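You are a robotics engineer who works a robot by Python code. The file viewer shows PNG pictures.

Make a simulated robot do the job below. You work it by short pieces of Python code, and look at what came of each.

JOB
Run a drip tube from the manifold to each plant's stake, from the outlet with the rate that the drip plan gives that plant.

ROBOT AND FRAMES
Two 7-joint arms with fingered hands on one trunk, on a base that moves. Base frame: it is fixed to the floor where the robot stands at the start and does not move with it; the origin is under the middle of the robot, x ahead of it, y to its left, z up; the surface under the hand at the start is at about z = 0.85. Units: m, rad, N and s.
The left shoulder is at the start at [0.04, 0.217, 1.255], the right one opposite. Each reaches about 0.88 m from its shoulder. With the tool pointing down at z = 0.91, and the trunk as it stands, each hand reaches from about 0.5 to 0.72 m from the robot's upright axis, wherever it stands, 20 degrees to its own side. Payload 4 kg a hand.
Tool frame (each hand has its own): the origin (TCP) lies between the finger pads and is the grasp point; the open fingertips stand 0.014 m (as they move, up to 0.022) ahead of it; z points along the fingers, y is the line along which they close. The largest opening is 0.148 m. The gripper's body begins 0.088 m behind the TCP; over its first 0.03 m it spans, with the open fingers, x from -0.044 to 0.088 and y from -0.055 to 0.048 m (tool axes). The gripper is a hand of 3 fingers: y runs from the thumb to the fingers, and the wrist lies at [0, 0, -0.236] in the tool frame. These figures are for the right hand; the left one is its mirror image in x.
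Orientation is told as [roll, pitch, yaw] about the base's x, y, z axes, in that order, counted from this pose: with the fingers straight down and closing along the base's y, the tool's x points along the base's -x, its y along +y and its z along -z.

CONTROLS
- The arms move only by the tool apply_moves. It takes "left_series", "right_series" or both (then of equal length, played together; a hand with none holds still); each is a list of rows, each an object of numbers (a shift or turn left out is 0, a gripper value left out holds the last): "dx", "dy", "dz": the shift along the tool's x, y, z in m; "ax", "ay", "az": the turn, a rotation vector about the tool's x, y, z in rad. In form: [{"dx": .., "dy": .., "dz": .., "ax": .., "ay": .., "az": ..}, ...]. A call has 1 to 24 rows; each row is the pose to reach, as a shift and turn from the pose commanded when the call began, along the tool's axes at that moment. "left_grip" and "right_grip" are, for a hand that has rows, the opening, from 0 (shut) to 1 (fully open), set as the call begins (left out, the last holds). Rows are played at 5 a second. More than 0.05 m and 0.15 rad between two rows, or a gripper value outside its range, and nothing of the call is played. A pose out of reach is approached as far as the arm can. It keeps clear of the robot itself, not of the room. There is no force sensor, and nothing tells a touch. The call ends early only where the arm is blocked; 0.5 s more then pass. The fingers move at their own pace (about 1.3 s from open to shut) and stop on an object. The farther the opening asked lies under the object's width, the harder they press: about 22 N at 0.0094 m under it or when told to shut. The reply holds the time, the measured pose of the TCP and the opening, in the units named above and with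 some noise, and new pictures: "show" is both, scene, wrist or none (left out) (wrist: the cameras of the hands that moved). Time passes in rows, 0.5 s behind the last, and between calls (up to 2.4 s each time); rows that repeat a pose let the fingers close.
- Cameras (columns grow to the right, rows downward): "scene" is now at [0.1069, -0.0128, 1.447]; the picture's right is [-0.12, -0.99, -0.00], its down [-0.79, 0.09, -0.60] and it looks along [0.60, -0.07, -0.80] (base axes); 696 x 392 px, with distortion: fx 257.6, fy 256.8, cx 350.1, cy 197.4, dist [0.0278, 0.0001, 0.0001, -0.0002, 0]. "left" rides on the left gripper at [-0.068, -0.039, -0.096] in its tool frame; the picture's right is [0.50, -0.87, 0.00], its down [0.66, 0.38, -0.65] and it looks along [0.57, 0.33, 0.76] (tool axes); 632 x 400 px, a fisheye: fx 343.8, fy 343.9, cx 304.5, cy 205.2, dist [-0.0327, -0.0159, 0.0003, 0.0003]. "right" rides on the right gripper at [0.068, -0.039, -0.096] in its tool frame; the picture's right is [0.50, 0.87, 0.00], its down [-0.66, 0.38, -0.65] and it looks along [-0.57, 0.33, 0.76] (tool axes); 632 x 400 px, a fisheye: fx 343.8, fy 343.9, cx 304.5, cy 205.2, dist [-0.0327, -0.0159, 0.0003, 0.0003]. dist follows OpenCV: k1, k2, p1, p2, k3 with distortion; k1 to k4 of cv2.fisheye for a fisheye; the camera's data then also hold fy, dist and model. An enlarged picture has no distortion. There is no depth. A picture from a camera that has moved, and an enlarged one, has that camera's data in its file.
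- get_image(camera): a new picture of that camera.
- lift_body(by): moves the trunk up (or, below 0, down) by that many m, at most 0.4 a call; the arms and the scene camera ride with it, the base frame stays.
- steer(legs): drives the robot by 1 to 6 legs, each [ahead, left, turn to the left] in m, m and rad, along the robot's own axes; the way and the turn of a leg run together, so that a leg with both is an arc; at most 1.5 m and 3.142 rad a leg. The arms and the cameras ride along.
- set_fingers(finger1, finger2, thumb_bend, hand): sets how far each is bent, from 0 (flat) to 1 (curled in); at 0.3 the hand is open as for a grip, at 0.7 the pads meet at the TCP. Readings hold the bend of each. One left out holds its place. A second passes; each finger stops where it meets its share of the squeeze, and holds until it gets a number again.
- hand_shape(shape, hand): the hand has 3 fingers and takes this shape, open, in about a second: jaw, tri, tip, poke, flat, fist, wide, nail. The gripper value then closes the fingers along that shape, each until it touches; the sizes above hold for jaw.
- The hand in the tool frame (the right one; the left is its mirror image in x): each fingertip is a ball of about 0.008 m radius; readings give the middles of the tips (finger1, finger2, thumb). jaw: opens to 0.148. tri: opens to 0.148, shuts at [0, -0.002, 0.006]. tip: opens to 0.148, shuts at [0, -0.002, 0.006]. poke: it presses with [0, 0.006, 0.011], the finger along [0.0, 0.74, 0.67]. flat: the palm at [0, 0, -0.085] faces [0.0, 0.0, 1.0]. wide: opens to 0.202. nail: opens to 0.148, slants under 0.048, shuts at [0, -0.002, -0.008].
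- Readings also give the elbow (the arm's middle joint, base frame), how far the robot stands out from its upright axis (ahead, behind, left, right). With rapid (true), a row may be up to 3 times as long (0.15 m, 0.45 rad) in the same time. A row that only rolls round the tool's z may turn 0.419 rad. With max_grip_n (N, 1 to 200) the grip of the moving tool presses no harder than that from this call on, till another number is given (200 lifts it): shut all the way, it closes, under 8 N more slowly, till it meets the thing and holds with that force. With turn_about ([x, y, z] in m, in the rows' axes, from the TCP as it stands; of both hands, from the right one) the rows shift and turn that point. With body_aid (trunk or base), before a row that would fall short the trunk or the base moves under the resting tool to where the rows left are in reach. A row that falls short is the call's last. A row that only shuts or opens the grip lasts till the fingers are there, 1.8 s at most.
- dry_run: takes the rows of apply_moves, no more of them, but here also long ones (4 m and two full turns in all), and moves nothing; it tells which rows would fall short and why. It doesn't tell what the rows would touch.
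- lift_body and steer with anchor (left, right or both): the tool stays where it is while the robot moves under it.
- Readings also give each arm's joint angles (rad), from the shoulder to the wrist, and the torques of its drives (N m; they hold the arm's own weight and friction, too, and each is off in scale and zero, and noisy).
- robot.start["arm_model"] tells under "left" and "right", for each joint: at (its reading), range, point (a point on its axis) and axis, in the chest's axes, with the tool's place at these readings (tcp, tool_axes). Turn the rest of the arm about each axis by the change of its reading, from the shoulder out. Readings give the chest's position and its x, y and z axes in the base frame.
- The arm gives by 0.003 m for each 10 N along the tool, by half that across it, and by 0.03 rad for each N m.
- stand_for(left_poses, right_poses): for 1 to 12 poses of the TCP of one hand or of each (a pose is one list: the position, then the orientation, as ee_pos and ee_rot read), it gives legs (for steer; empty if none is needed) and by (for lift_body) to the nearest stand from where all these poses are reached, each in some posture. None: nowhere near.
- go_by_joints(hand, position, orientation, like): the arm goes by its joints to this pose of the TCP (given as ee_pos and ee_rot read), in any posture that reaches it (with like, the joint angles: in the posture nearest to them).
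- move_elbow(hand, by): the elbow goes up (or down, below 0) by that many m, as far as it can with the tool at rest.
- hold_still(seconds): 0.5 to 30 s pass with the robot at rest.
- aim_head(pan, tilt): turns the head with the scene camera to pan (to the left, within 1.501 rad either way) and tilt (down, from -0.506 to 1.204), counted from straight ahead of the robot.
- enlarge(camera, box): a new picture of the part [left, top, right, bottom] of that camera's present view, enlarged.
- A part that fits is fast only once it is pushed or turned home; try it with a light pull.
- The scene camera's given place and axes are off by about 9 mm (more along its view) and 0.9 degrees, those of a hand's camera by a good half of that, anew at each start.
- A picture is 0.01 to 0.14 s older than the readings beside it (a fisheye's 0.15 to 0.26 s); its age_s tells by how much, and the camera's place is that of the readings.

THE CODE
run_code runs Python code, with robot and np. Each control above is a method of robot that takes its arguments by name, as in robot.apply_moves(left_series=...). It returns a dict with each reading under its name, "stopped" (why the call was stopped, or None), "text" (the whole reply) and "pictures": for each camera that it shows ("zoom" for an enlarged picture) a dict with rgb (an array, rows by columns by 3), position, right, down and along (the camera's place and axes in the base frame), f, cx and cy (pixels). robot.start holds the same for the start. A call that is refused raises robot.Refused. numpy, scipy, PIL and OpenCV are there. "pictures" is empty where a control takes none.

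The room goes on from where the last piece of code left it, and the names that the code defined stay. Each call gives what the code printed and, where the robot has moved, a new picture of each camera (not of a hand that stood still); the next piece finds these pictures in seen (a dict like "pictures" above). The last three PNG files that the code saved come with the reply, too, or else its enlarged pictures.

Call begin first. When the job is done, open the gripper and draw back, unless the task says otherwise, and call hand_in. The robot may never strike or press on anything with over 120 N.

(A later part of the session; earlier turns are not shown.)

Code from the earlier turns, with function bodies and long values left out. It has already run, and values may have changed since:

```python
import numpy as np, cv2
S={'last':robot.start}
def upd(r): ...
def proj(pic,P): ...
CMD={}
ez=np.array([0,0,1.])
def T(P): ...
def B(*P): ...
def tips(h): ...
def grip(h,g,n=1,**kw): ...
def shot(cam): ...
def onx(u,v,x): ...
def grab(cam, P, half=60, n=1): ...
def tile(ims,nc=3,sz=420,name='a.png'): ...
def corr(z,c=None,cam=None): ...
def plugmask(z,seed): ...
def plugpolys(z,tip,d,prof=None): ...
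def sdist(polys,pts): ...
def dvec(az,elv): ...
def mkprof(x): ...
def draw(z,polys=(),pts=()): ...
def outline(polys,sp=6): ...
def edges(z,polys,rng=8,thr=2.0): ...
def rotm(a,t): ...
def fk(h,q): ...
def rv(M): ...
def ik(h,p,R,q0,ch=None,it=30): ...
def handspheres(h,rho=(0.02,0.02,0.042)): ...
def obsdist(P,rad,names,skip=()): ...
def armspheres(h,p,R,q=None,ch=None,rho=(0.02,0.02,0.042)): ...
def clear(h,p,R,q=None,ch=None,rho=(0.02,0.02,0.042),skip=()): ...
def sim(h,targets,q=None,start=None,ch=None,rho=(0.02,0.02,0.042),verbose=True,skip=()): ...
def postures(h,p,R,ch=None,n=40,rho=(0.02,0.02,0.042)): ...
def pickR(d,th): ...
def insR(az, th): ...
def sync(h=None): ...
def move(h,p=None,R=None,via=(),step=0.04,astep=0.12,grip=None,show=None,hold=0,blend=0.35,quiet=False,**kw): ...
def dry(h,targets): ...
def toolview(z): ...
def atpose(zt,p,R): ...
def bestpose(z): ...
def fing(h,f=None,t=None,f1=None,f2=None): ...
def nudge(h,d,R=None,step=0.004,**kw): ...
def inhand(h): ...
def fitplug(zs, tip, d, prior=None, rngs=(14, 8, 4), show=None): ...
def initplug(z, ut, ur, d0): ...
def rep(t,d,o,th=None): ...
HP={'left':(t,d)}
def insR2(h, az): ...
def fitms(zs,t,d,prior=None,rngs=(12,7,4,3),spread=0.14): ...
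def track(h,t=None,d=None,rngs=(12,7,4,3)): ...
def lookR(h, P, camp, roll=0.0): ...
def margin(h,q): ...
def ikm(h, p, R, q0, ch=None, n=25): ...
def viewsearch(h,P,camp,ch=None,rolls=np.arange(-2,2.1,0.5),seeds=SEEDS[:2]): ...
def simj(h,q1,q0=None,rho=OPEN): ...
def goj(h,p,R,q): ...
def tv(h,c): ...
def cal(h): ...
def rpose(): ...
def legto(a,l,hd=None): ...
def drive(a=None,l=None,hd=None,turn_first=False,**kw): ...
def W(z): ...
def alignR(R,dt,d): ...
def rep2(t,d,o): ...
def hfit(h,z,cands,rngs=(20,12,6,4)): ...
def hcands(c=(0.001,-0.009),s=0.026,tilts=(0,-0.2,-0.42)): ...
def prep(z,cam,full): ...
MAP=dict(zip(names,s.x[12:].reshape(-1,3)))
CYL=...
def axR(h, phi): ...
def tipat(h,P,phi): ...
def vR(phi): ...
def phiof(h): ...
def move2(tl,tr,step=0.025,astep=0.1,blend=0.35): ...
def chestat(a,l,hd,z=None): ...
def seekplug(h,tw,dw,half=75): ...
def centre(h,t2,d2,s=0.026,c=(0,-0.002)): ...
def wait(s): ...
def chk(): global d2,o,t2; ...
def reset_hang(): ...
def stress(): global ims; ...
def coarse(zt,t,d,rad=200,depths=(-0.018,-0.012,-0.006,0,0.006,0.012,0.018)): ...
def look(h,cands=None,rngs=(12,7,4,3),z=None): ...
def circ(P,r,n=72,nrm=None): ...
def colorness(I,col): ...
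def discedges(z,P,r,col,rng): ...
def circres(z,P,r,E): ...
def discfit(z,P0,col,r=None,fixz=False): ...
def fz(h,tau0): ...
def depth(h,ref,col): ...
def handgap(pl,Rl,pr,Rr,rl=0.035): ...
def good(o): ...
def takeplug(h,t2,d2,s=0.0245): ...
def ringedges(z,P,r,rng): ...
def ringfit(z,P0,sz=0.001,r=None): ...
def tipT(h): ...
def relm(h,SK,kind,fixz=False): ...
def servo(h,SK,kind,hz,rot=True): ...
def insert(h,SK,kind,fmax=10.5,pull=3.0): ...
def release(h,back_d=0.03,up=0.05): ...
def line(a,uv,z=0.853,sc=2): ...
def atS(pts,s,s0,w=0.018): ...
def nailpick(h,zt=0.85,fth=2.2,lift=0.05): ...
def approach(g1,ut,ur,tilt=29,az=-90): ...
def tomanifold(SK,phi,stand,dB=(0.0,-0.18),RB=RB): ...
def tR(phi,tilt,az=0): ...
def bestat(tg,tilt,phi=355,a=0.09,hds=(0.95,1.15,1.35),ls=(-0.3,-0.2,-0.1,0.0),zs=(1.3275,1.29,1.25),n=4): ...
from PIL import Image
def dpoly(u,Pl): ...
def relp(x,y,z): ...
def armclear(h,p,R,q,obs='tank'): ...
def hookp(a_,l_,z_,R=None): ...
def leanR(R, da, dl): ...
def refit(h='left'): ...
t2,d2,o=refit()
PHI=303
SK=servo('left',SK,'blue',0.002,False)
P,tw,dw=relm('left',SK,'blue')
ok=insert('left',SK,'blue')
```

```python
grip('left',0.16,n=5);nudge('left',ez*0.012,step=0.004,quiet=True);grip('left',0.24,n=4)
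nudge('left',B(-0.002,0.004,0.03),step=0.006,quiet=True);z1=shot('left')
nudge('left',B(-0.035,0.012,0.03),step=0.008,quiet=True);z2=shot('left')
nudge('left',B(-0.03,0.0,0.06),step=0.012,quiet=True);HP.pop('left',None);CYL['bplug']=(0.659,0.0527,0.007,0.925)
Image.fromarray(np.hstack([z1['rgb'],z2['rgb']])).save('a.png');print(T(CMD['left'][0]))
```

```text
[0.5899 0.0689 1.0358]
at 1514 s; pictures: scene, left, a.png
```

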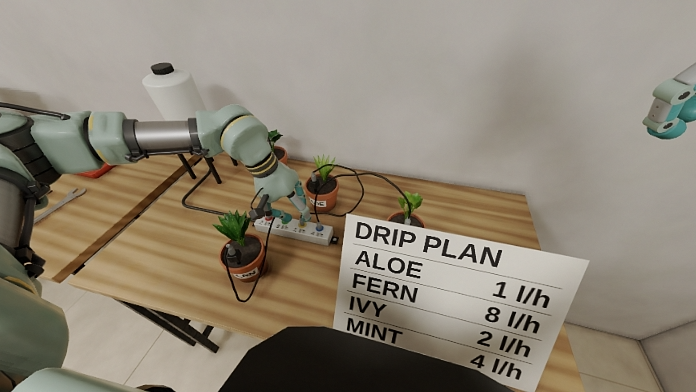

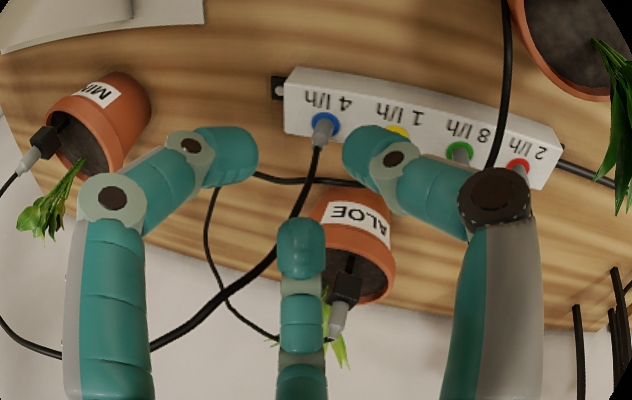

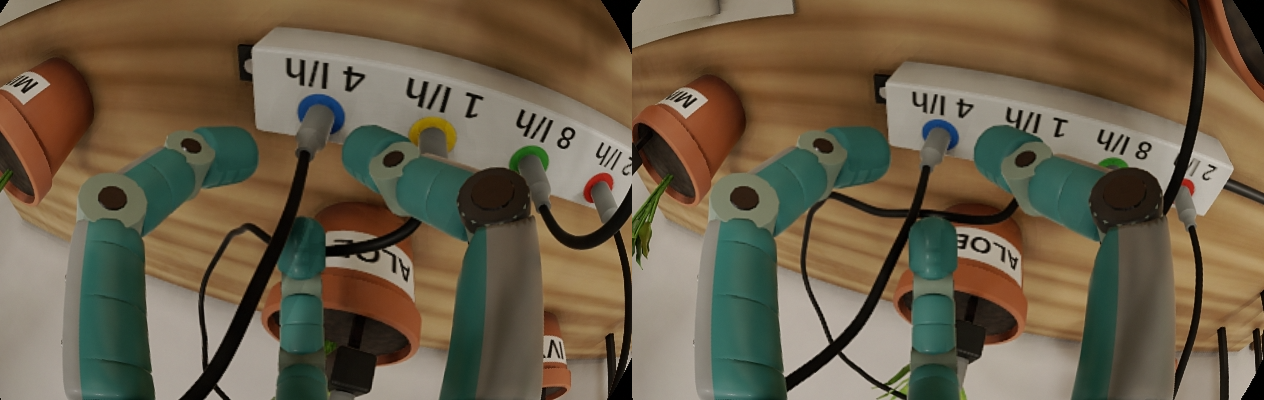

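```python
def camlook(h,C,Pt,phi):
    # hand pose whose camera sits at C and sees Pt above the fingers
    R=vR(phi);sx=-1 if h=='left' else 1
    al=np.array([-0.57*sx,0.33,0.76]);dn=np.array([-0.66*sx,0.38,-0.65]);v=al*np.cos(0.25)-dn*np.sin(0.25);v/=np.linalg.norm(v)
    w=Pt-C;w/=np.linalg.norm(w);R=alignR(R,v,w);return C-R@np.array([0.068*sx,-0.039,-0.096]),R
tg=[(B(0.56,0.04,1.13),CMD['left'][1]),camlook('left',B(0.43,0.045,0.995),B(0.659,0.10,0.89),310)]
print(T(tg[1][0]),T(tg[1][1][:,2]));sim('left',tg,rho=(0.045,)*3)
for C,ph in ((B(0.46,0.36,1.0),270),(B(0.50,0.42,0.98),250)):
    t_=camlook('left',C,B(0.659,0.15,0.89),ph);print(T(t_[0]),T(t_[1][:,2]));sim('left',[tg[0],(B(0.54,0.3,1.2),t_[1]),t_],rho=(0.045,)*3)
```

```text
[0.5483 0.0725 0.9705] [ 0.6118  0.1684 -0.7729]
[0.56 0.04 1.13] q [ 1.74  1.02 -1.69  2.09 -1.9   1.51  2.77] err 0.0 [(0.037, 'fernleaf', 'j2'), (0.056, 'signC', 'tip'), (0.081, 'signB', 'tip')]
[0.5483 0.0725 0.9705] q [ 1.09  1.08 -1.43  2.25 -2.84  1.59  2.98] err 0.09 [(0.031, 'fernpot', 'tip'), (0.041, 'fernleaf', 'j2'), (0.055, 'fernstake', 'j2')]
[0.5485 0.2752 0.9817] [ 0.4008 -0.5567 -0.7277]
[0.56 0.04 1.13] q [ 1.74  1.02 -1.69  2.09 -1.9   1.51  2.77] err 0.0 [(0.037, 'fernleaf', 'j2'), (0.056, 'signC', 'tip'), (0.081, 'signB', 'tip')]
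[0.54 0.3  1.2 ] q [ 1.8   1.61 -1.64  1.6  -1.41  1.54  0.94] err 0.0 [(0.061, 'fernleaf', 'tip'), (0.087, 'signC', 'tip'), (0.112, 'fernstake', 'tip')]
[0.5485 0.2752 0.9817] q [ 1.44  1.47 -2.01  1.54 -0.83  0.82  0.63] err 0.0 [(-0.012, 'fernleaf', 'tip'), (0.017, 'fernpot', 'tip'), (0.049, 'fernstake', 'tip')]
[0.5657 0.3152 0.9724] [ 0.3296 -0.6604 -0.6747]
[0.56 0.04 1.13] q [ 1.74  1.02 -1.69  2.09 -1.9   1.51  2.77] err 0.0 [(0.037, 'fernleaf', 'j2'), (0.056, 'signC', 'tip'), (0.081, 'signB', 'tip')]
[0.54 0.3  1.2 ] q [ 1.76  1.56 -1.65  1.46 -1.3   1.66  0.5 ] err 0.0 [(0.06, 'fernleaf', 'tip'), (0.084, 'signC', 'tip'), (0.113, 'fernstake', 'tip')]
[0.5657 0.3152 0.9724] q [ 1.27  1.31 -1.9   1.09 -0.7   1.25 -0.03] err 0.0 [(0.031, 'fernleaf', 'tip'), (0.042, 'fernpot', 'tip'), (0.09, 'table', 'tip')]
at 1514 s; pictures: none, as the robot has not moved
```

```python
move('left',B(0.575,0.06,1.075),step=0.012,grip=0.55);wait(2)
zs={};ims=[]
for col in ('blue','yellow','green','red'):
    z=grab('left',MAP[col]+ez*0.012,34);w=W(z);zs[col]=w
    try:
        P,o_=discfit(w,MAP[col],col,fixz=True)
        t,d,o=fitplug([w],P-ez*0.013,-ez,rngs=(12,7,4,3))
        print(col,T(P),'tip-hole mm',np.round(T(t-P)*1e3,1),T(d),o['n'],o['med'],o_['n'],o_['med'])
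    except Exception as e:print(col,e)
    ims.append(z['rgb'])
tile(ims,4,350)
```

```text
left at T [0.5765 0.059  1.0742] err [ 0.0015 -0.001  -0.0008] aerr 0.003 q [ 1.62  1.05 -1.72  2.02 -1.95  1.41  2.71]
blue [0.6577 0.0516 0.8867] tip-hole mm [  1.   -0.2 -13.5] [-0.0084 -0.0065 -0.9999] [120] 0.43 56 0.22
yellow [0.6579 0.1075 0.886 ] tip-hole mm [  0.9   0.2 -13.6] [-0.0103  0.     -0.9999] [70] 0.23 27 0.2
green [0.6595 0.1642 0.886 ] tip-hole mm [-0.4  0.9 -9.7] [-0.0694  0.0612 -0.9957] [25] 0.47 2 9
red [0.6568 0.2191 0.8869] tip-hole mm [-18.  -14.6  16. ] [-0.0801 -0.0025 -0.9968] [31] 0.32 25 0.2
at 1517 s; pictures: scene, left, a.png
```

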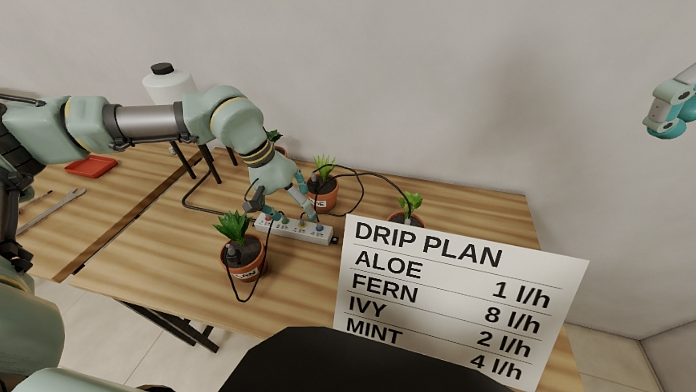

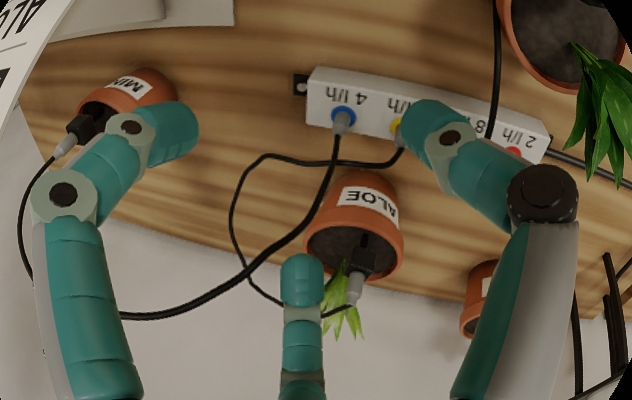

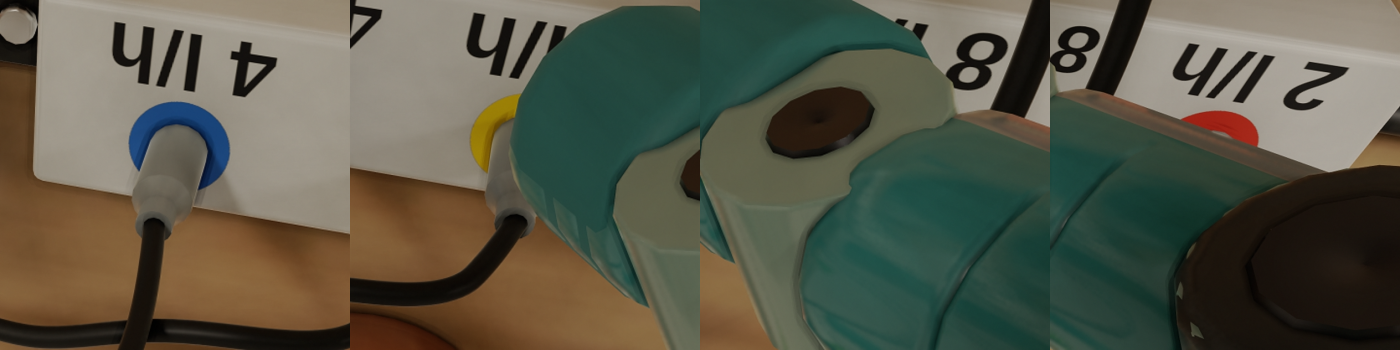

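```python
R_=CMD['left'][1];tg=[(B(0.575,0.06,1.16),R_),(B(0.57,0.17,1.16),R_)]
q,ok=sim('left',tg,rho=(0.05,)*3);move('left',*tg[1],via=tg[:1],step=0.015);wait(0.8);ims=[]
for col in ('yellow','green','red'):
    z=grab('left',MAP[col]+ez*0.012,34);w=W(z)
    try:
        P,o_=discfit(w,MAP[col],col,fixz=True)
        t,d,o=fitplug([w],P-ez*0.013,-ez,rngs=(10,6,4,3))
        # depth with the plug held on the hole's axis
        best=min(((np.median(np.abs(sdist(plugpolys(w,P-ez*dd,-ez),edges(w,plugpolys(w,t,d),3)))),dd) for dd in np.arange(0.008,0.017,0.00025)))
        print(col,T(P),'tip-hole mm',np.round(T(t-P)*1e3,1),o['n'],o['med'],o_['n'],o_['med'],best)
    except Exception as e:print(col,e)
    ims.append(z['rgb'])
tile(ims,3,450)
```

```text
[0.575 0.06  1.16 ] q [ 1.8   1.03 -1.67  2.   -1.85  1.59  2.64] err 0.0 [(0.059, 'fernleaf', 'tip'), (0.072, 'signC', 'tip'), (0.096, 'signB', 'tip')]
[0.57 0.17 1.16] q [ 1.85  1.23 -1.73  1.86 -1.83  1.68  2.26] err 0.0 [(0.073, 'fernleaf', 'tip'), (0.103, 'signC', 'tip'), (0.122, 'fernstake', 'tip')]
left at T [0.5699 0.1712 1.1593] err [-0.0001  0.0012 -0.0007] aerr 0.002 q [ 1.87  1.25 -1.74  1.87 -1.82  1.68  2.25]
yellow [0.658  0.1075 0.886 ] tip-hole mm [  1.2  -0.7 -14.5] [96] 0.13 57 0.26 (np.float64(0.5351850353730327), np.float64(0.011750000000000003))
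green [0.6577 0.1635 0.886 ] tip-hole mm [  1.   -0.3 -13.6] [111] 0.45 56 0.23 (np.float64(0.5939144126671501), np.float64(0.011750000000000003))
red [0.657  0.2195 0.8869] tip-hole mm [  1.    0.1 -12.7] [112] 0.13 56 0.22 (np.float64(0.5486008364729287), np.float64(0.011250000000000003))
at 1522 s; pictures: scene, left, a.png
```

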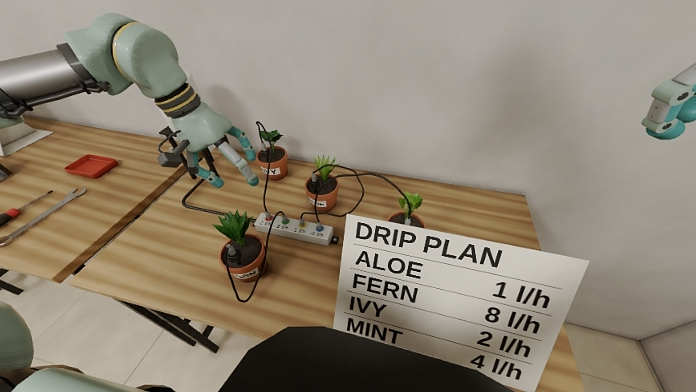

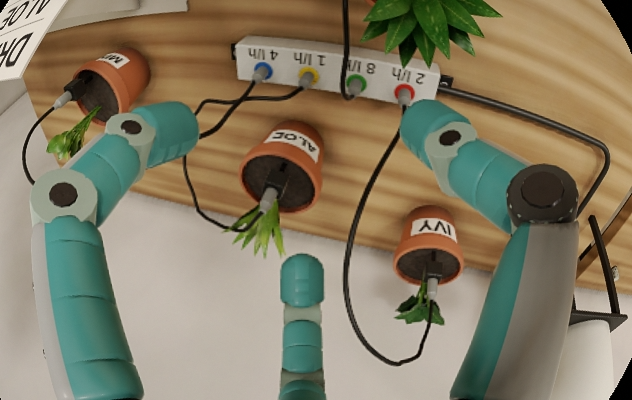

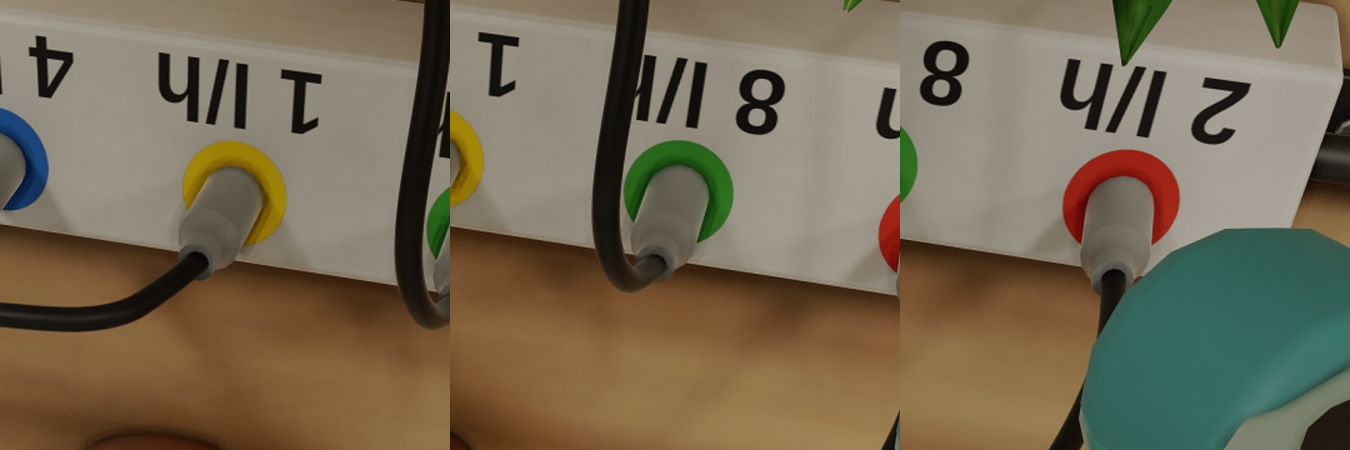

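```python
tg=[(B(0.54,0.20,1.28),vR(285)),(B(0.45,0.20,1.33),vR(270))]
q,ok=sim('left',tg,rho=(0.08,)*3)
if ok:move('left',*tg[1],via=tg[:1],step=0.025)
grip('left',1.0,n=6);grip('right',1.0,n=6)
drive(-0.16,0.08,0.0)
print(T(CMD['left'][0]),T(CMD['right'][0]))
upd(robot.aim_head(pan=0.0,tilt=0.5));0
```

```text
[0.54 0.2  1.28] q [ 2.27  1.09 -1.91  1.77 -2.02  2.25  1.69] err 0.0 [(0.092, 'fernleaf', 'tip'), (0.14, 'fernstake', 'tip'), (0.172, 'signC', 'tip')]
[0.45 0.2  1.33] q [ 2.56  1.19 -1.97  1.96 -2.03  2.5   1.38] err 0.0 [(0.22, 'fernleaf', 'tip'), (0.254, 'signC', 'tip'), (0.255, 'fernstake', 'tip')]
left at T [0.4505 0.2007 1.3297] err [ 0.0005  0.0007 -0.0003] aerr 0.006 q [ 2.56  1.22 -1.95  1.96 -2.06  2.55  1.34]
robot at [-0.161  0.073  0.002] [0.527, 0.276, 0.623, 0.53]
[0.1751 0.4611 1.3292] [ 0.2729 -0.1889  1.3507]
at 1535 s; pictures: scene, right, left
```

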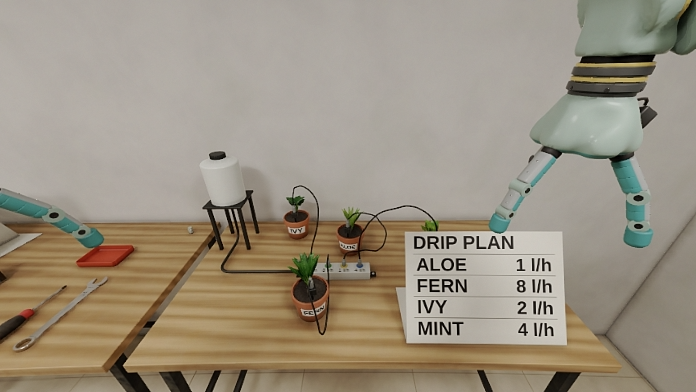

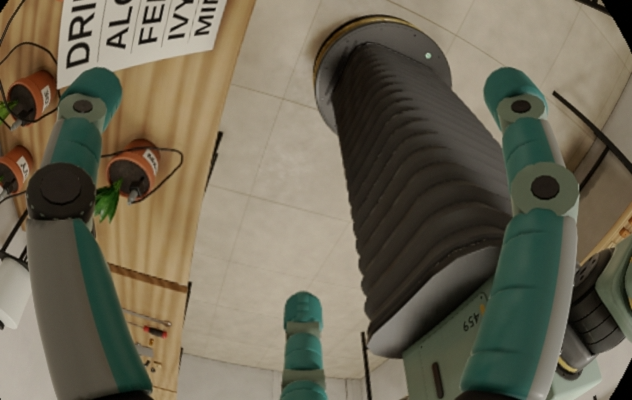

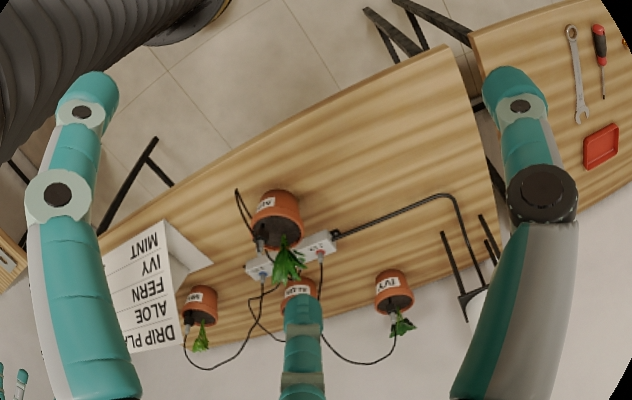

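```python
drive(-0.2,0.03,0.0)
upd(robot.lift_body(by=-0.32));sync();upd(robot.aim_head(pan=0.1,tilt=0.25));wait(0.6)
print(T(CMD['left'][0]),T(CMD['right'][0]))
def crop(P,half=20):
    z=grab('scene',P,half);w=W(z);u=proj(w,P);im=z['rgb'];H,Wd=im.shape[:2];r=min(H//2,110)
    x=int(np.clip(u[0],r,Wd-r));y=int(np.clip(u[1],r,H-r));return im[y-r:y+r,x-r:x+r]
ims=[crop(MAP[k]+ez*0.012) for k in ('green','yellow','blue','fern','aloe','ivy')]
tile(ims,3,420)
```

```text
robot at [-0.201  0.033 -0.009] [0.528, 0.276, 0.623, 0.529]
[0.1341 0.4179 1.0112] [ 0.2329 -0.2315  1.0324]
at 1543 s; pictures: scene, right, left, a.png
```

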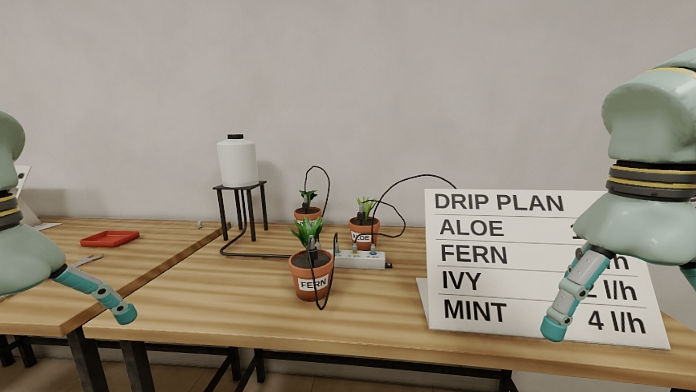

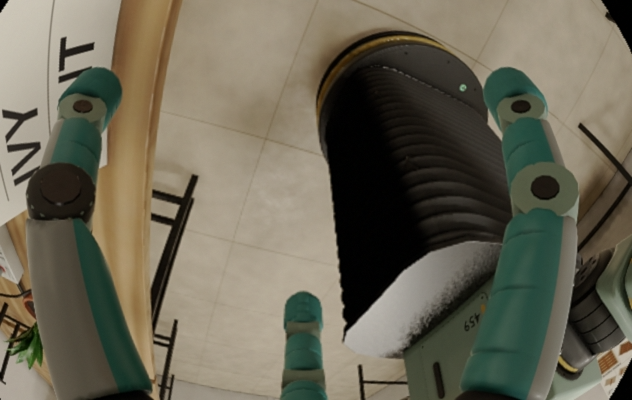

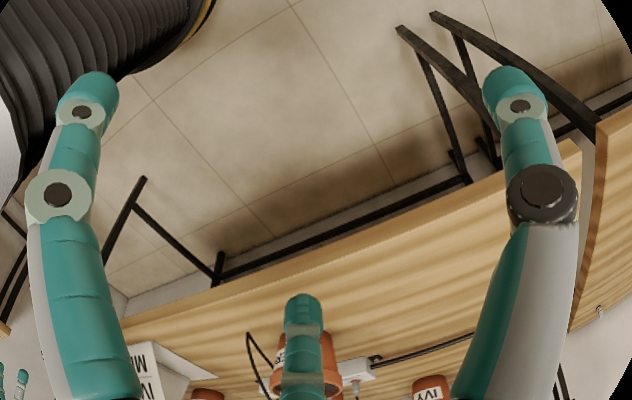

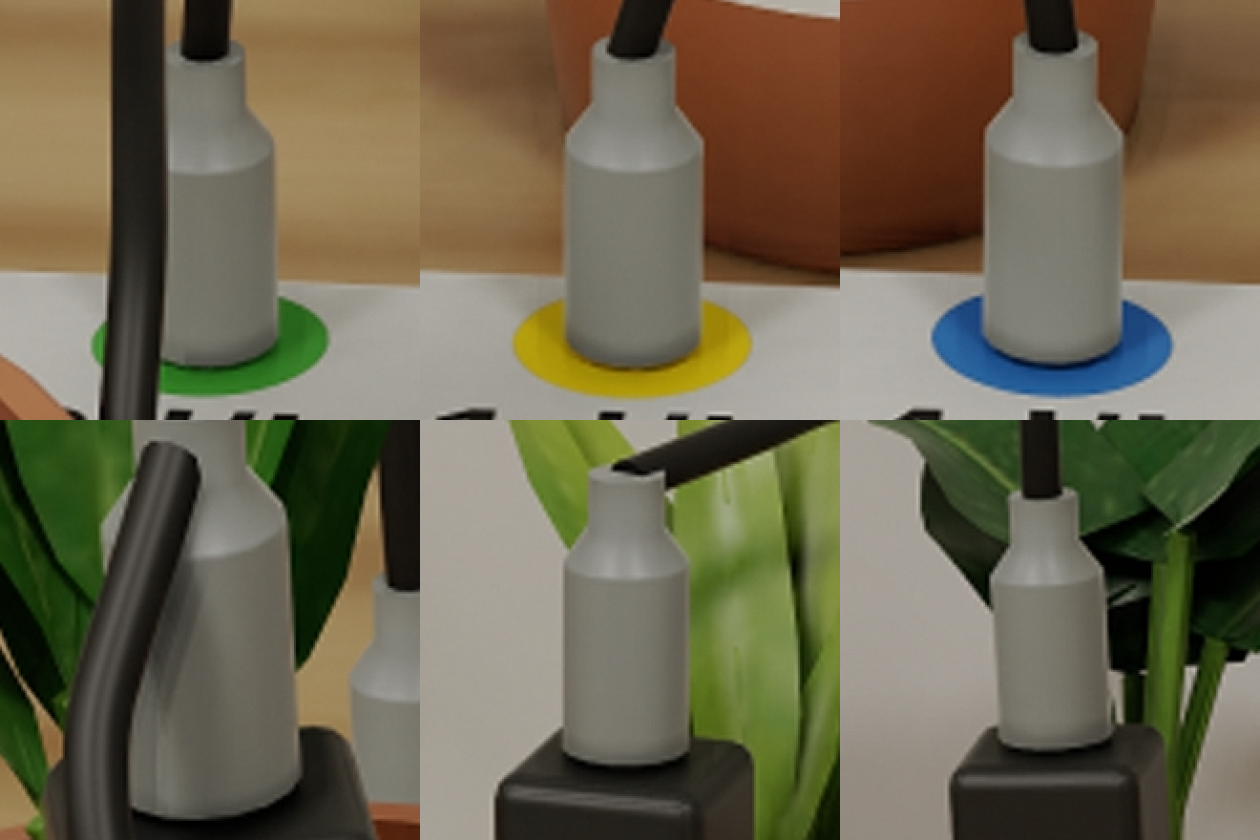

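```python
ov=robot.enlarge(camera='scene',box=[270,150,470,320])['pictures']['zoom'];Image.fromarray(ov['rgb']).save('b.png')
drive(-0.2,0.56,-0.35);upd(robot.aim_head(pan=-0.1,tilt=0.25));wait(0.6)
print(T(CMD['left'][0]),T(CMD['right'][0]))
ims=[crop(MAP[k]+ez*0.015) for k in ('red','mint')]+[crop(MAP['fern']+ez*0.025)]
tile(ims,3,420)
ov=robot.enlarge(camera='scene',box=[240,140,460,320])['pictures']['zoom'];Image.fromarray(ov['rgb']).save('c.png')
```

```text
robot at [-0.203  0.555 -0.336] [0.526, 0.276, 0.623, 0.529]
[0.2444 0.8102 1.0095] [0.1229 0.1637 1.0318]
at 1550 s; pictures: scene, right, left, b.png, a.png, c.png
```

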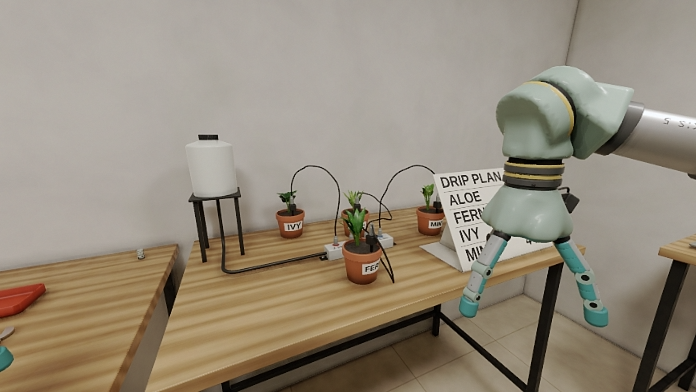

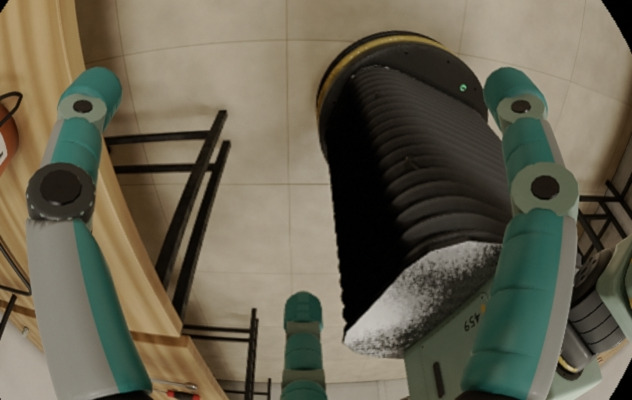

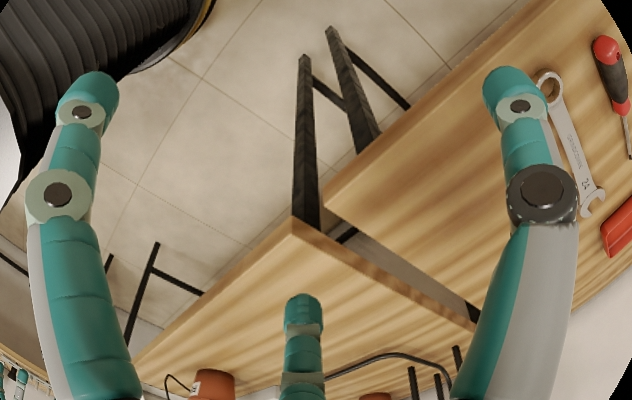

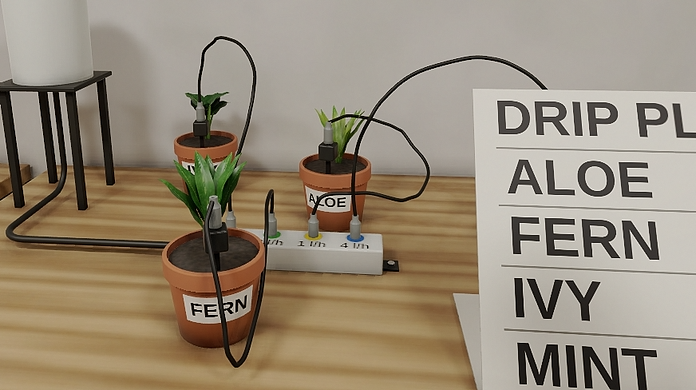

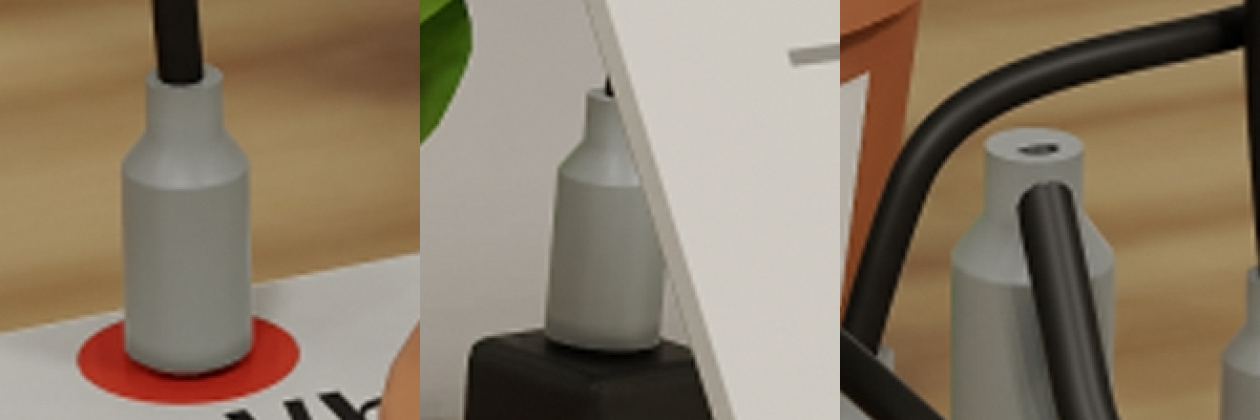

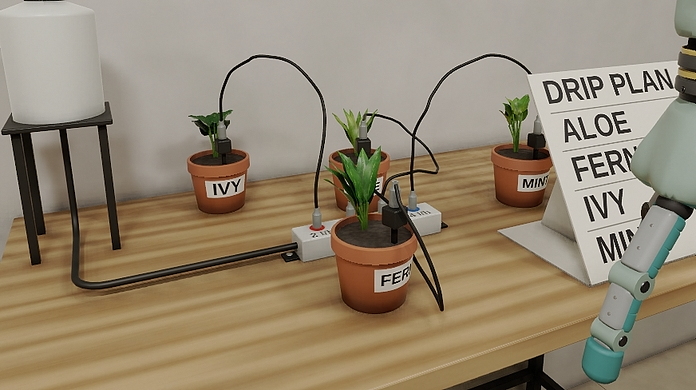

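```python
upd(robot.lift_body(by=0.3));sync();drive(-0.15,0.15,0.0,turn_first=True);wait(5);upd(robot.aim_head(pan=-0.05,tilt=0.6))
ov=robot.enlarge(camera='scene',box=[210,120,510,320])['pictures']['zoom'];Image.fromarray(ov['rgb']).save('a.png');tips('left');tips('right')
```

```text
robot at [-0.151  0.145  0.007] [0.527, 0.276, 0.621, 0.531]
left tri 0.1482 [0.3, 0.3, 0.3] [[-0.0707, 0.0405, 0.0058], [0.0705, 0.0409, 0.0057], [0.0002, -0.0821, 0.0056]]
right nail 0.1474 [0.3, 0.3, 0.3] [[0.0713, 0.0409, 0.0056], [-0.0709, 0.04, 0.0061], [-0.0002, -0.0821, 0.0059]]
at 1565 s; pictures: scene, right, left, a.png
```

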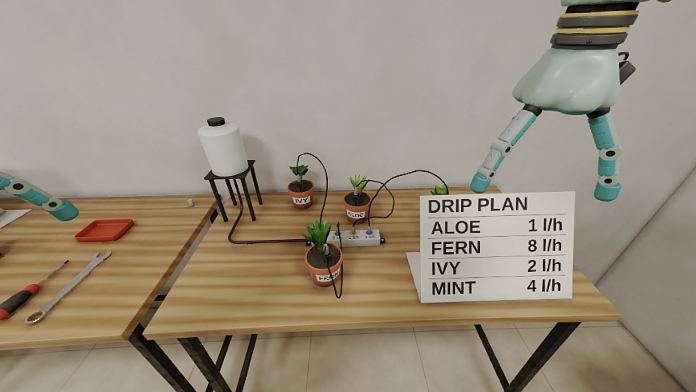

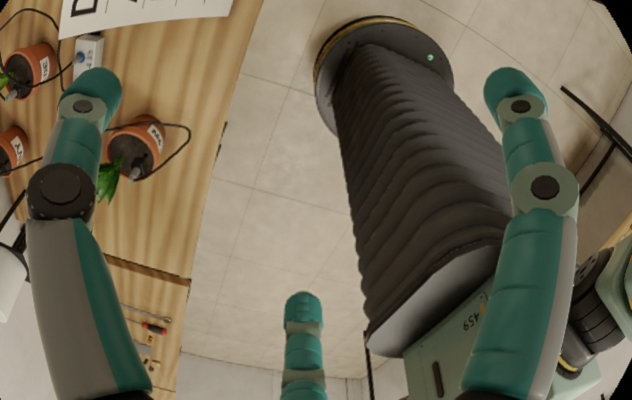

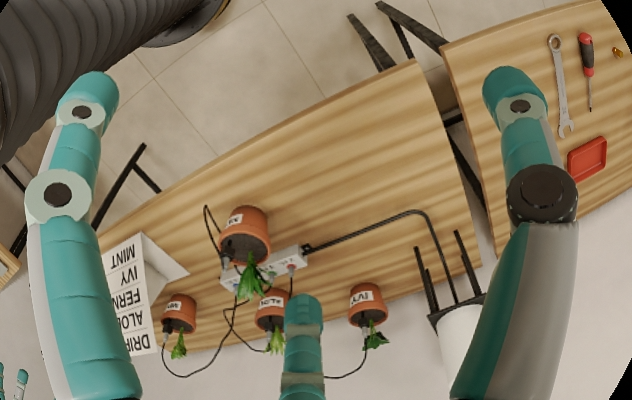

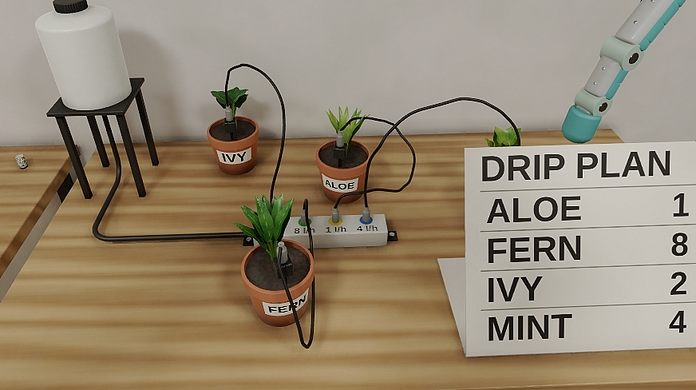

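Request:
hand_in()

```text
Handed in.
```

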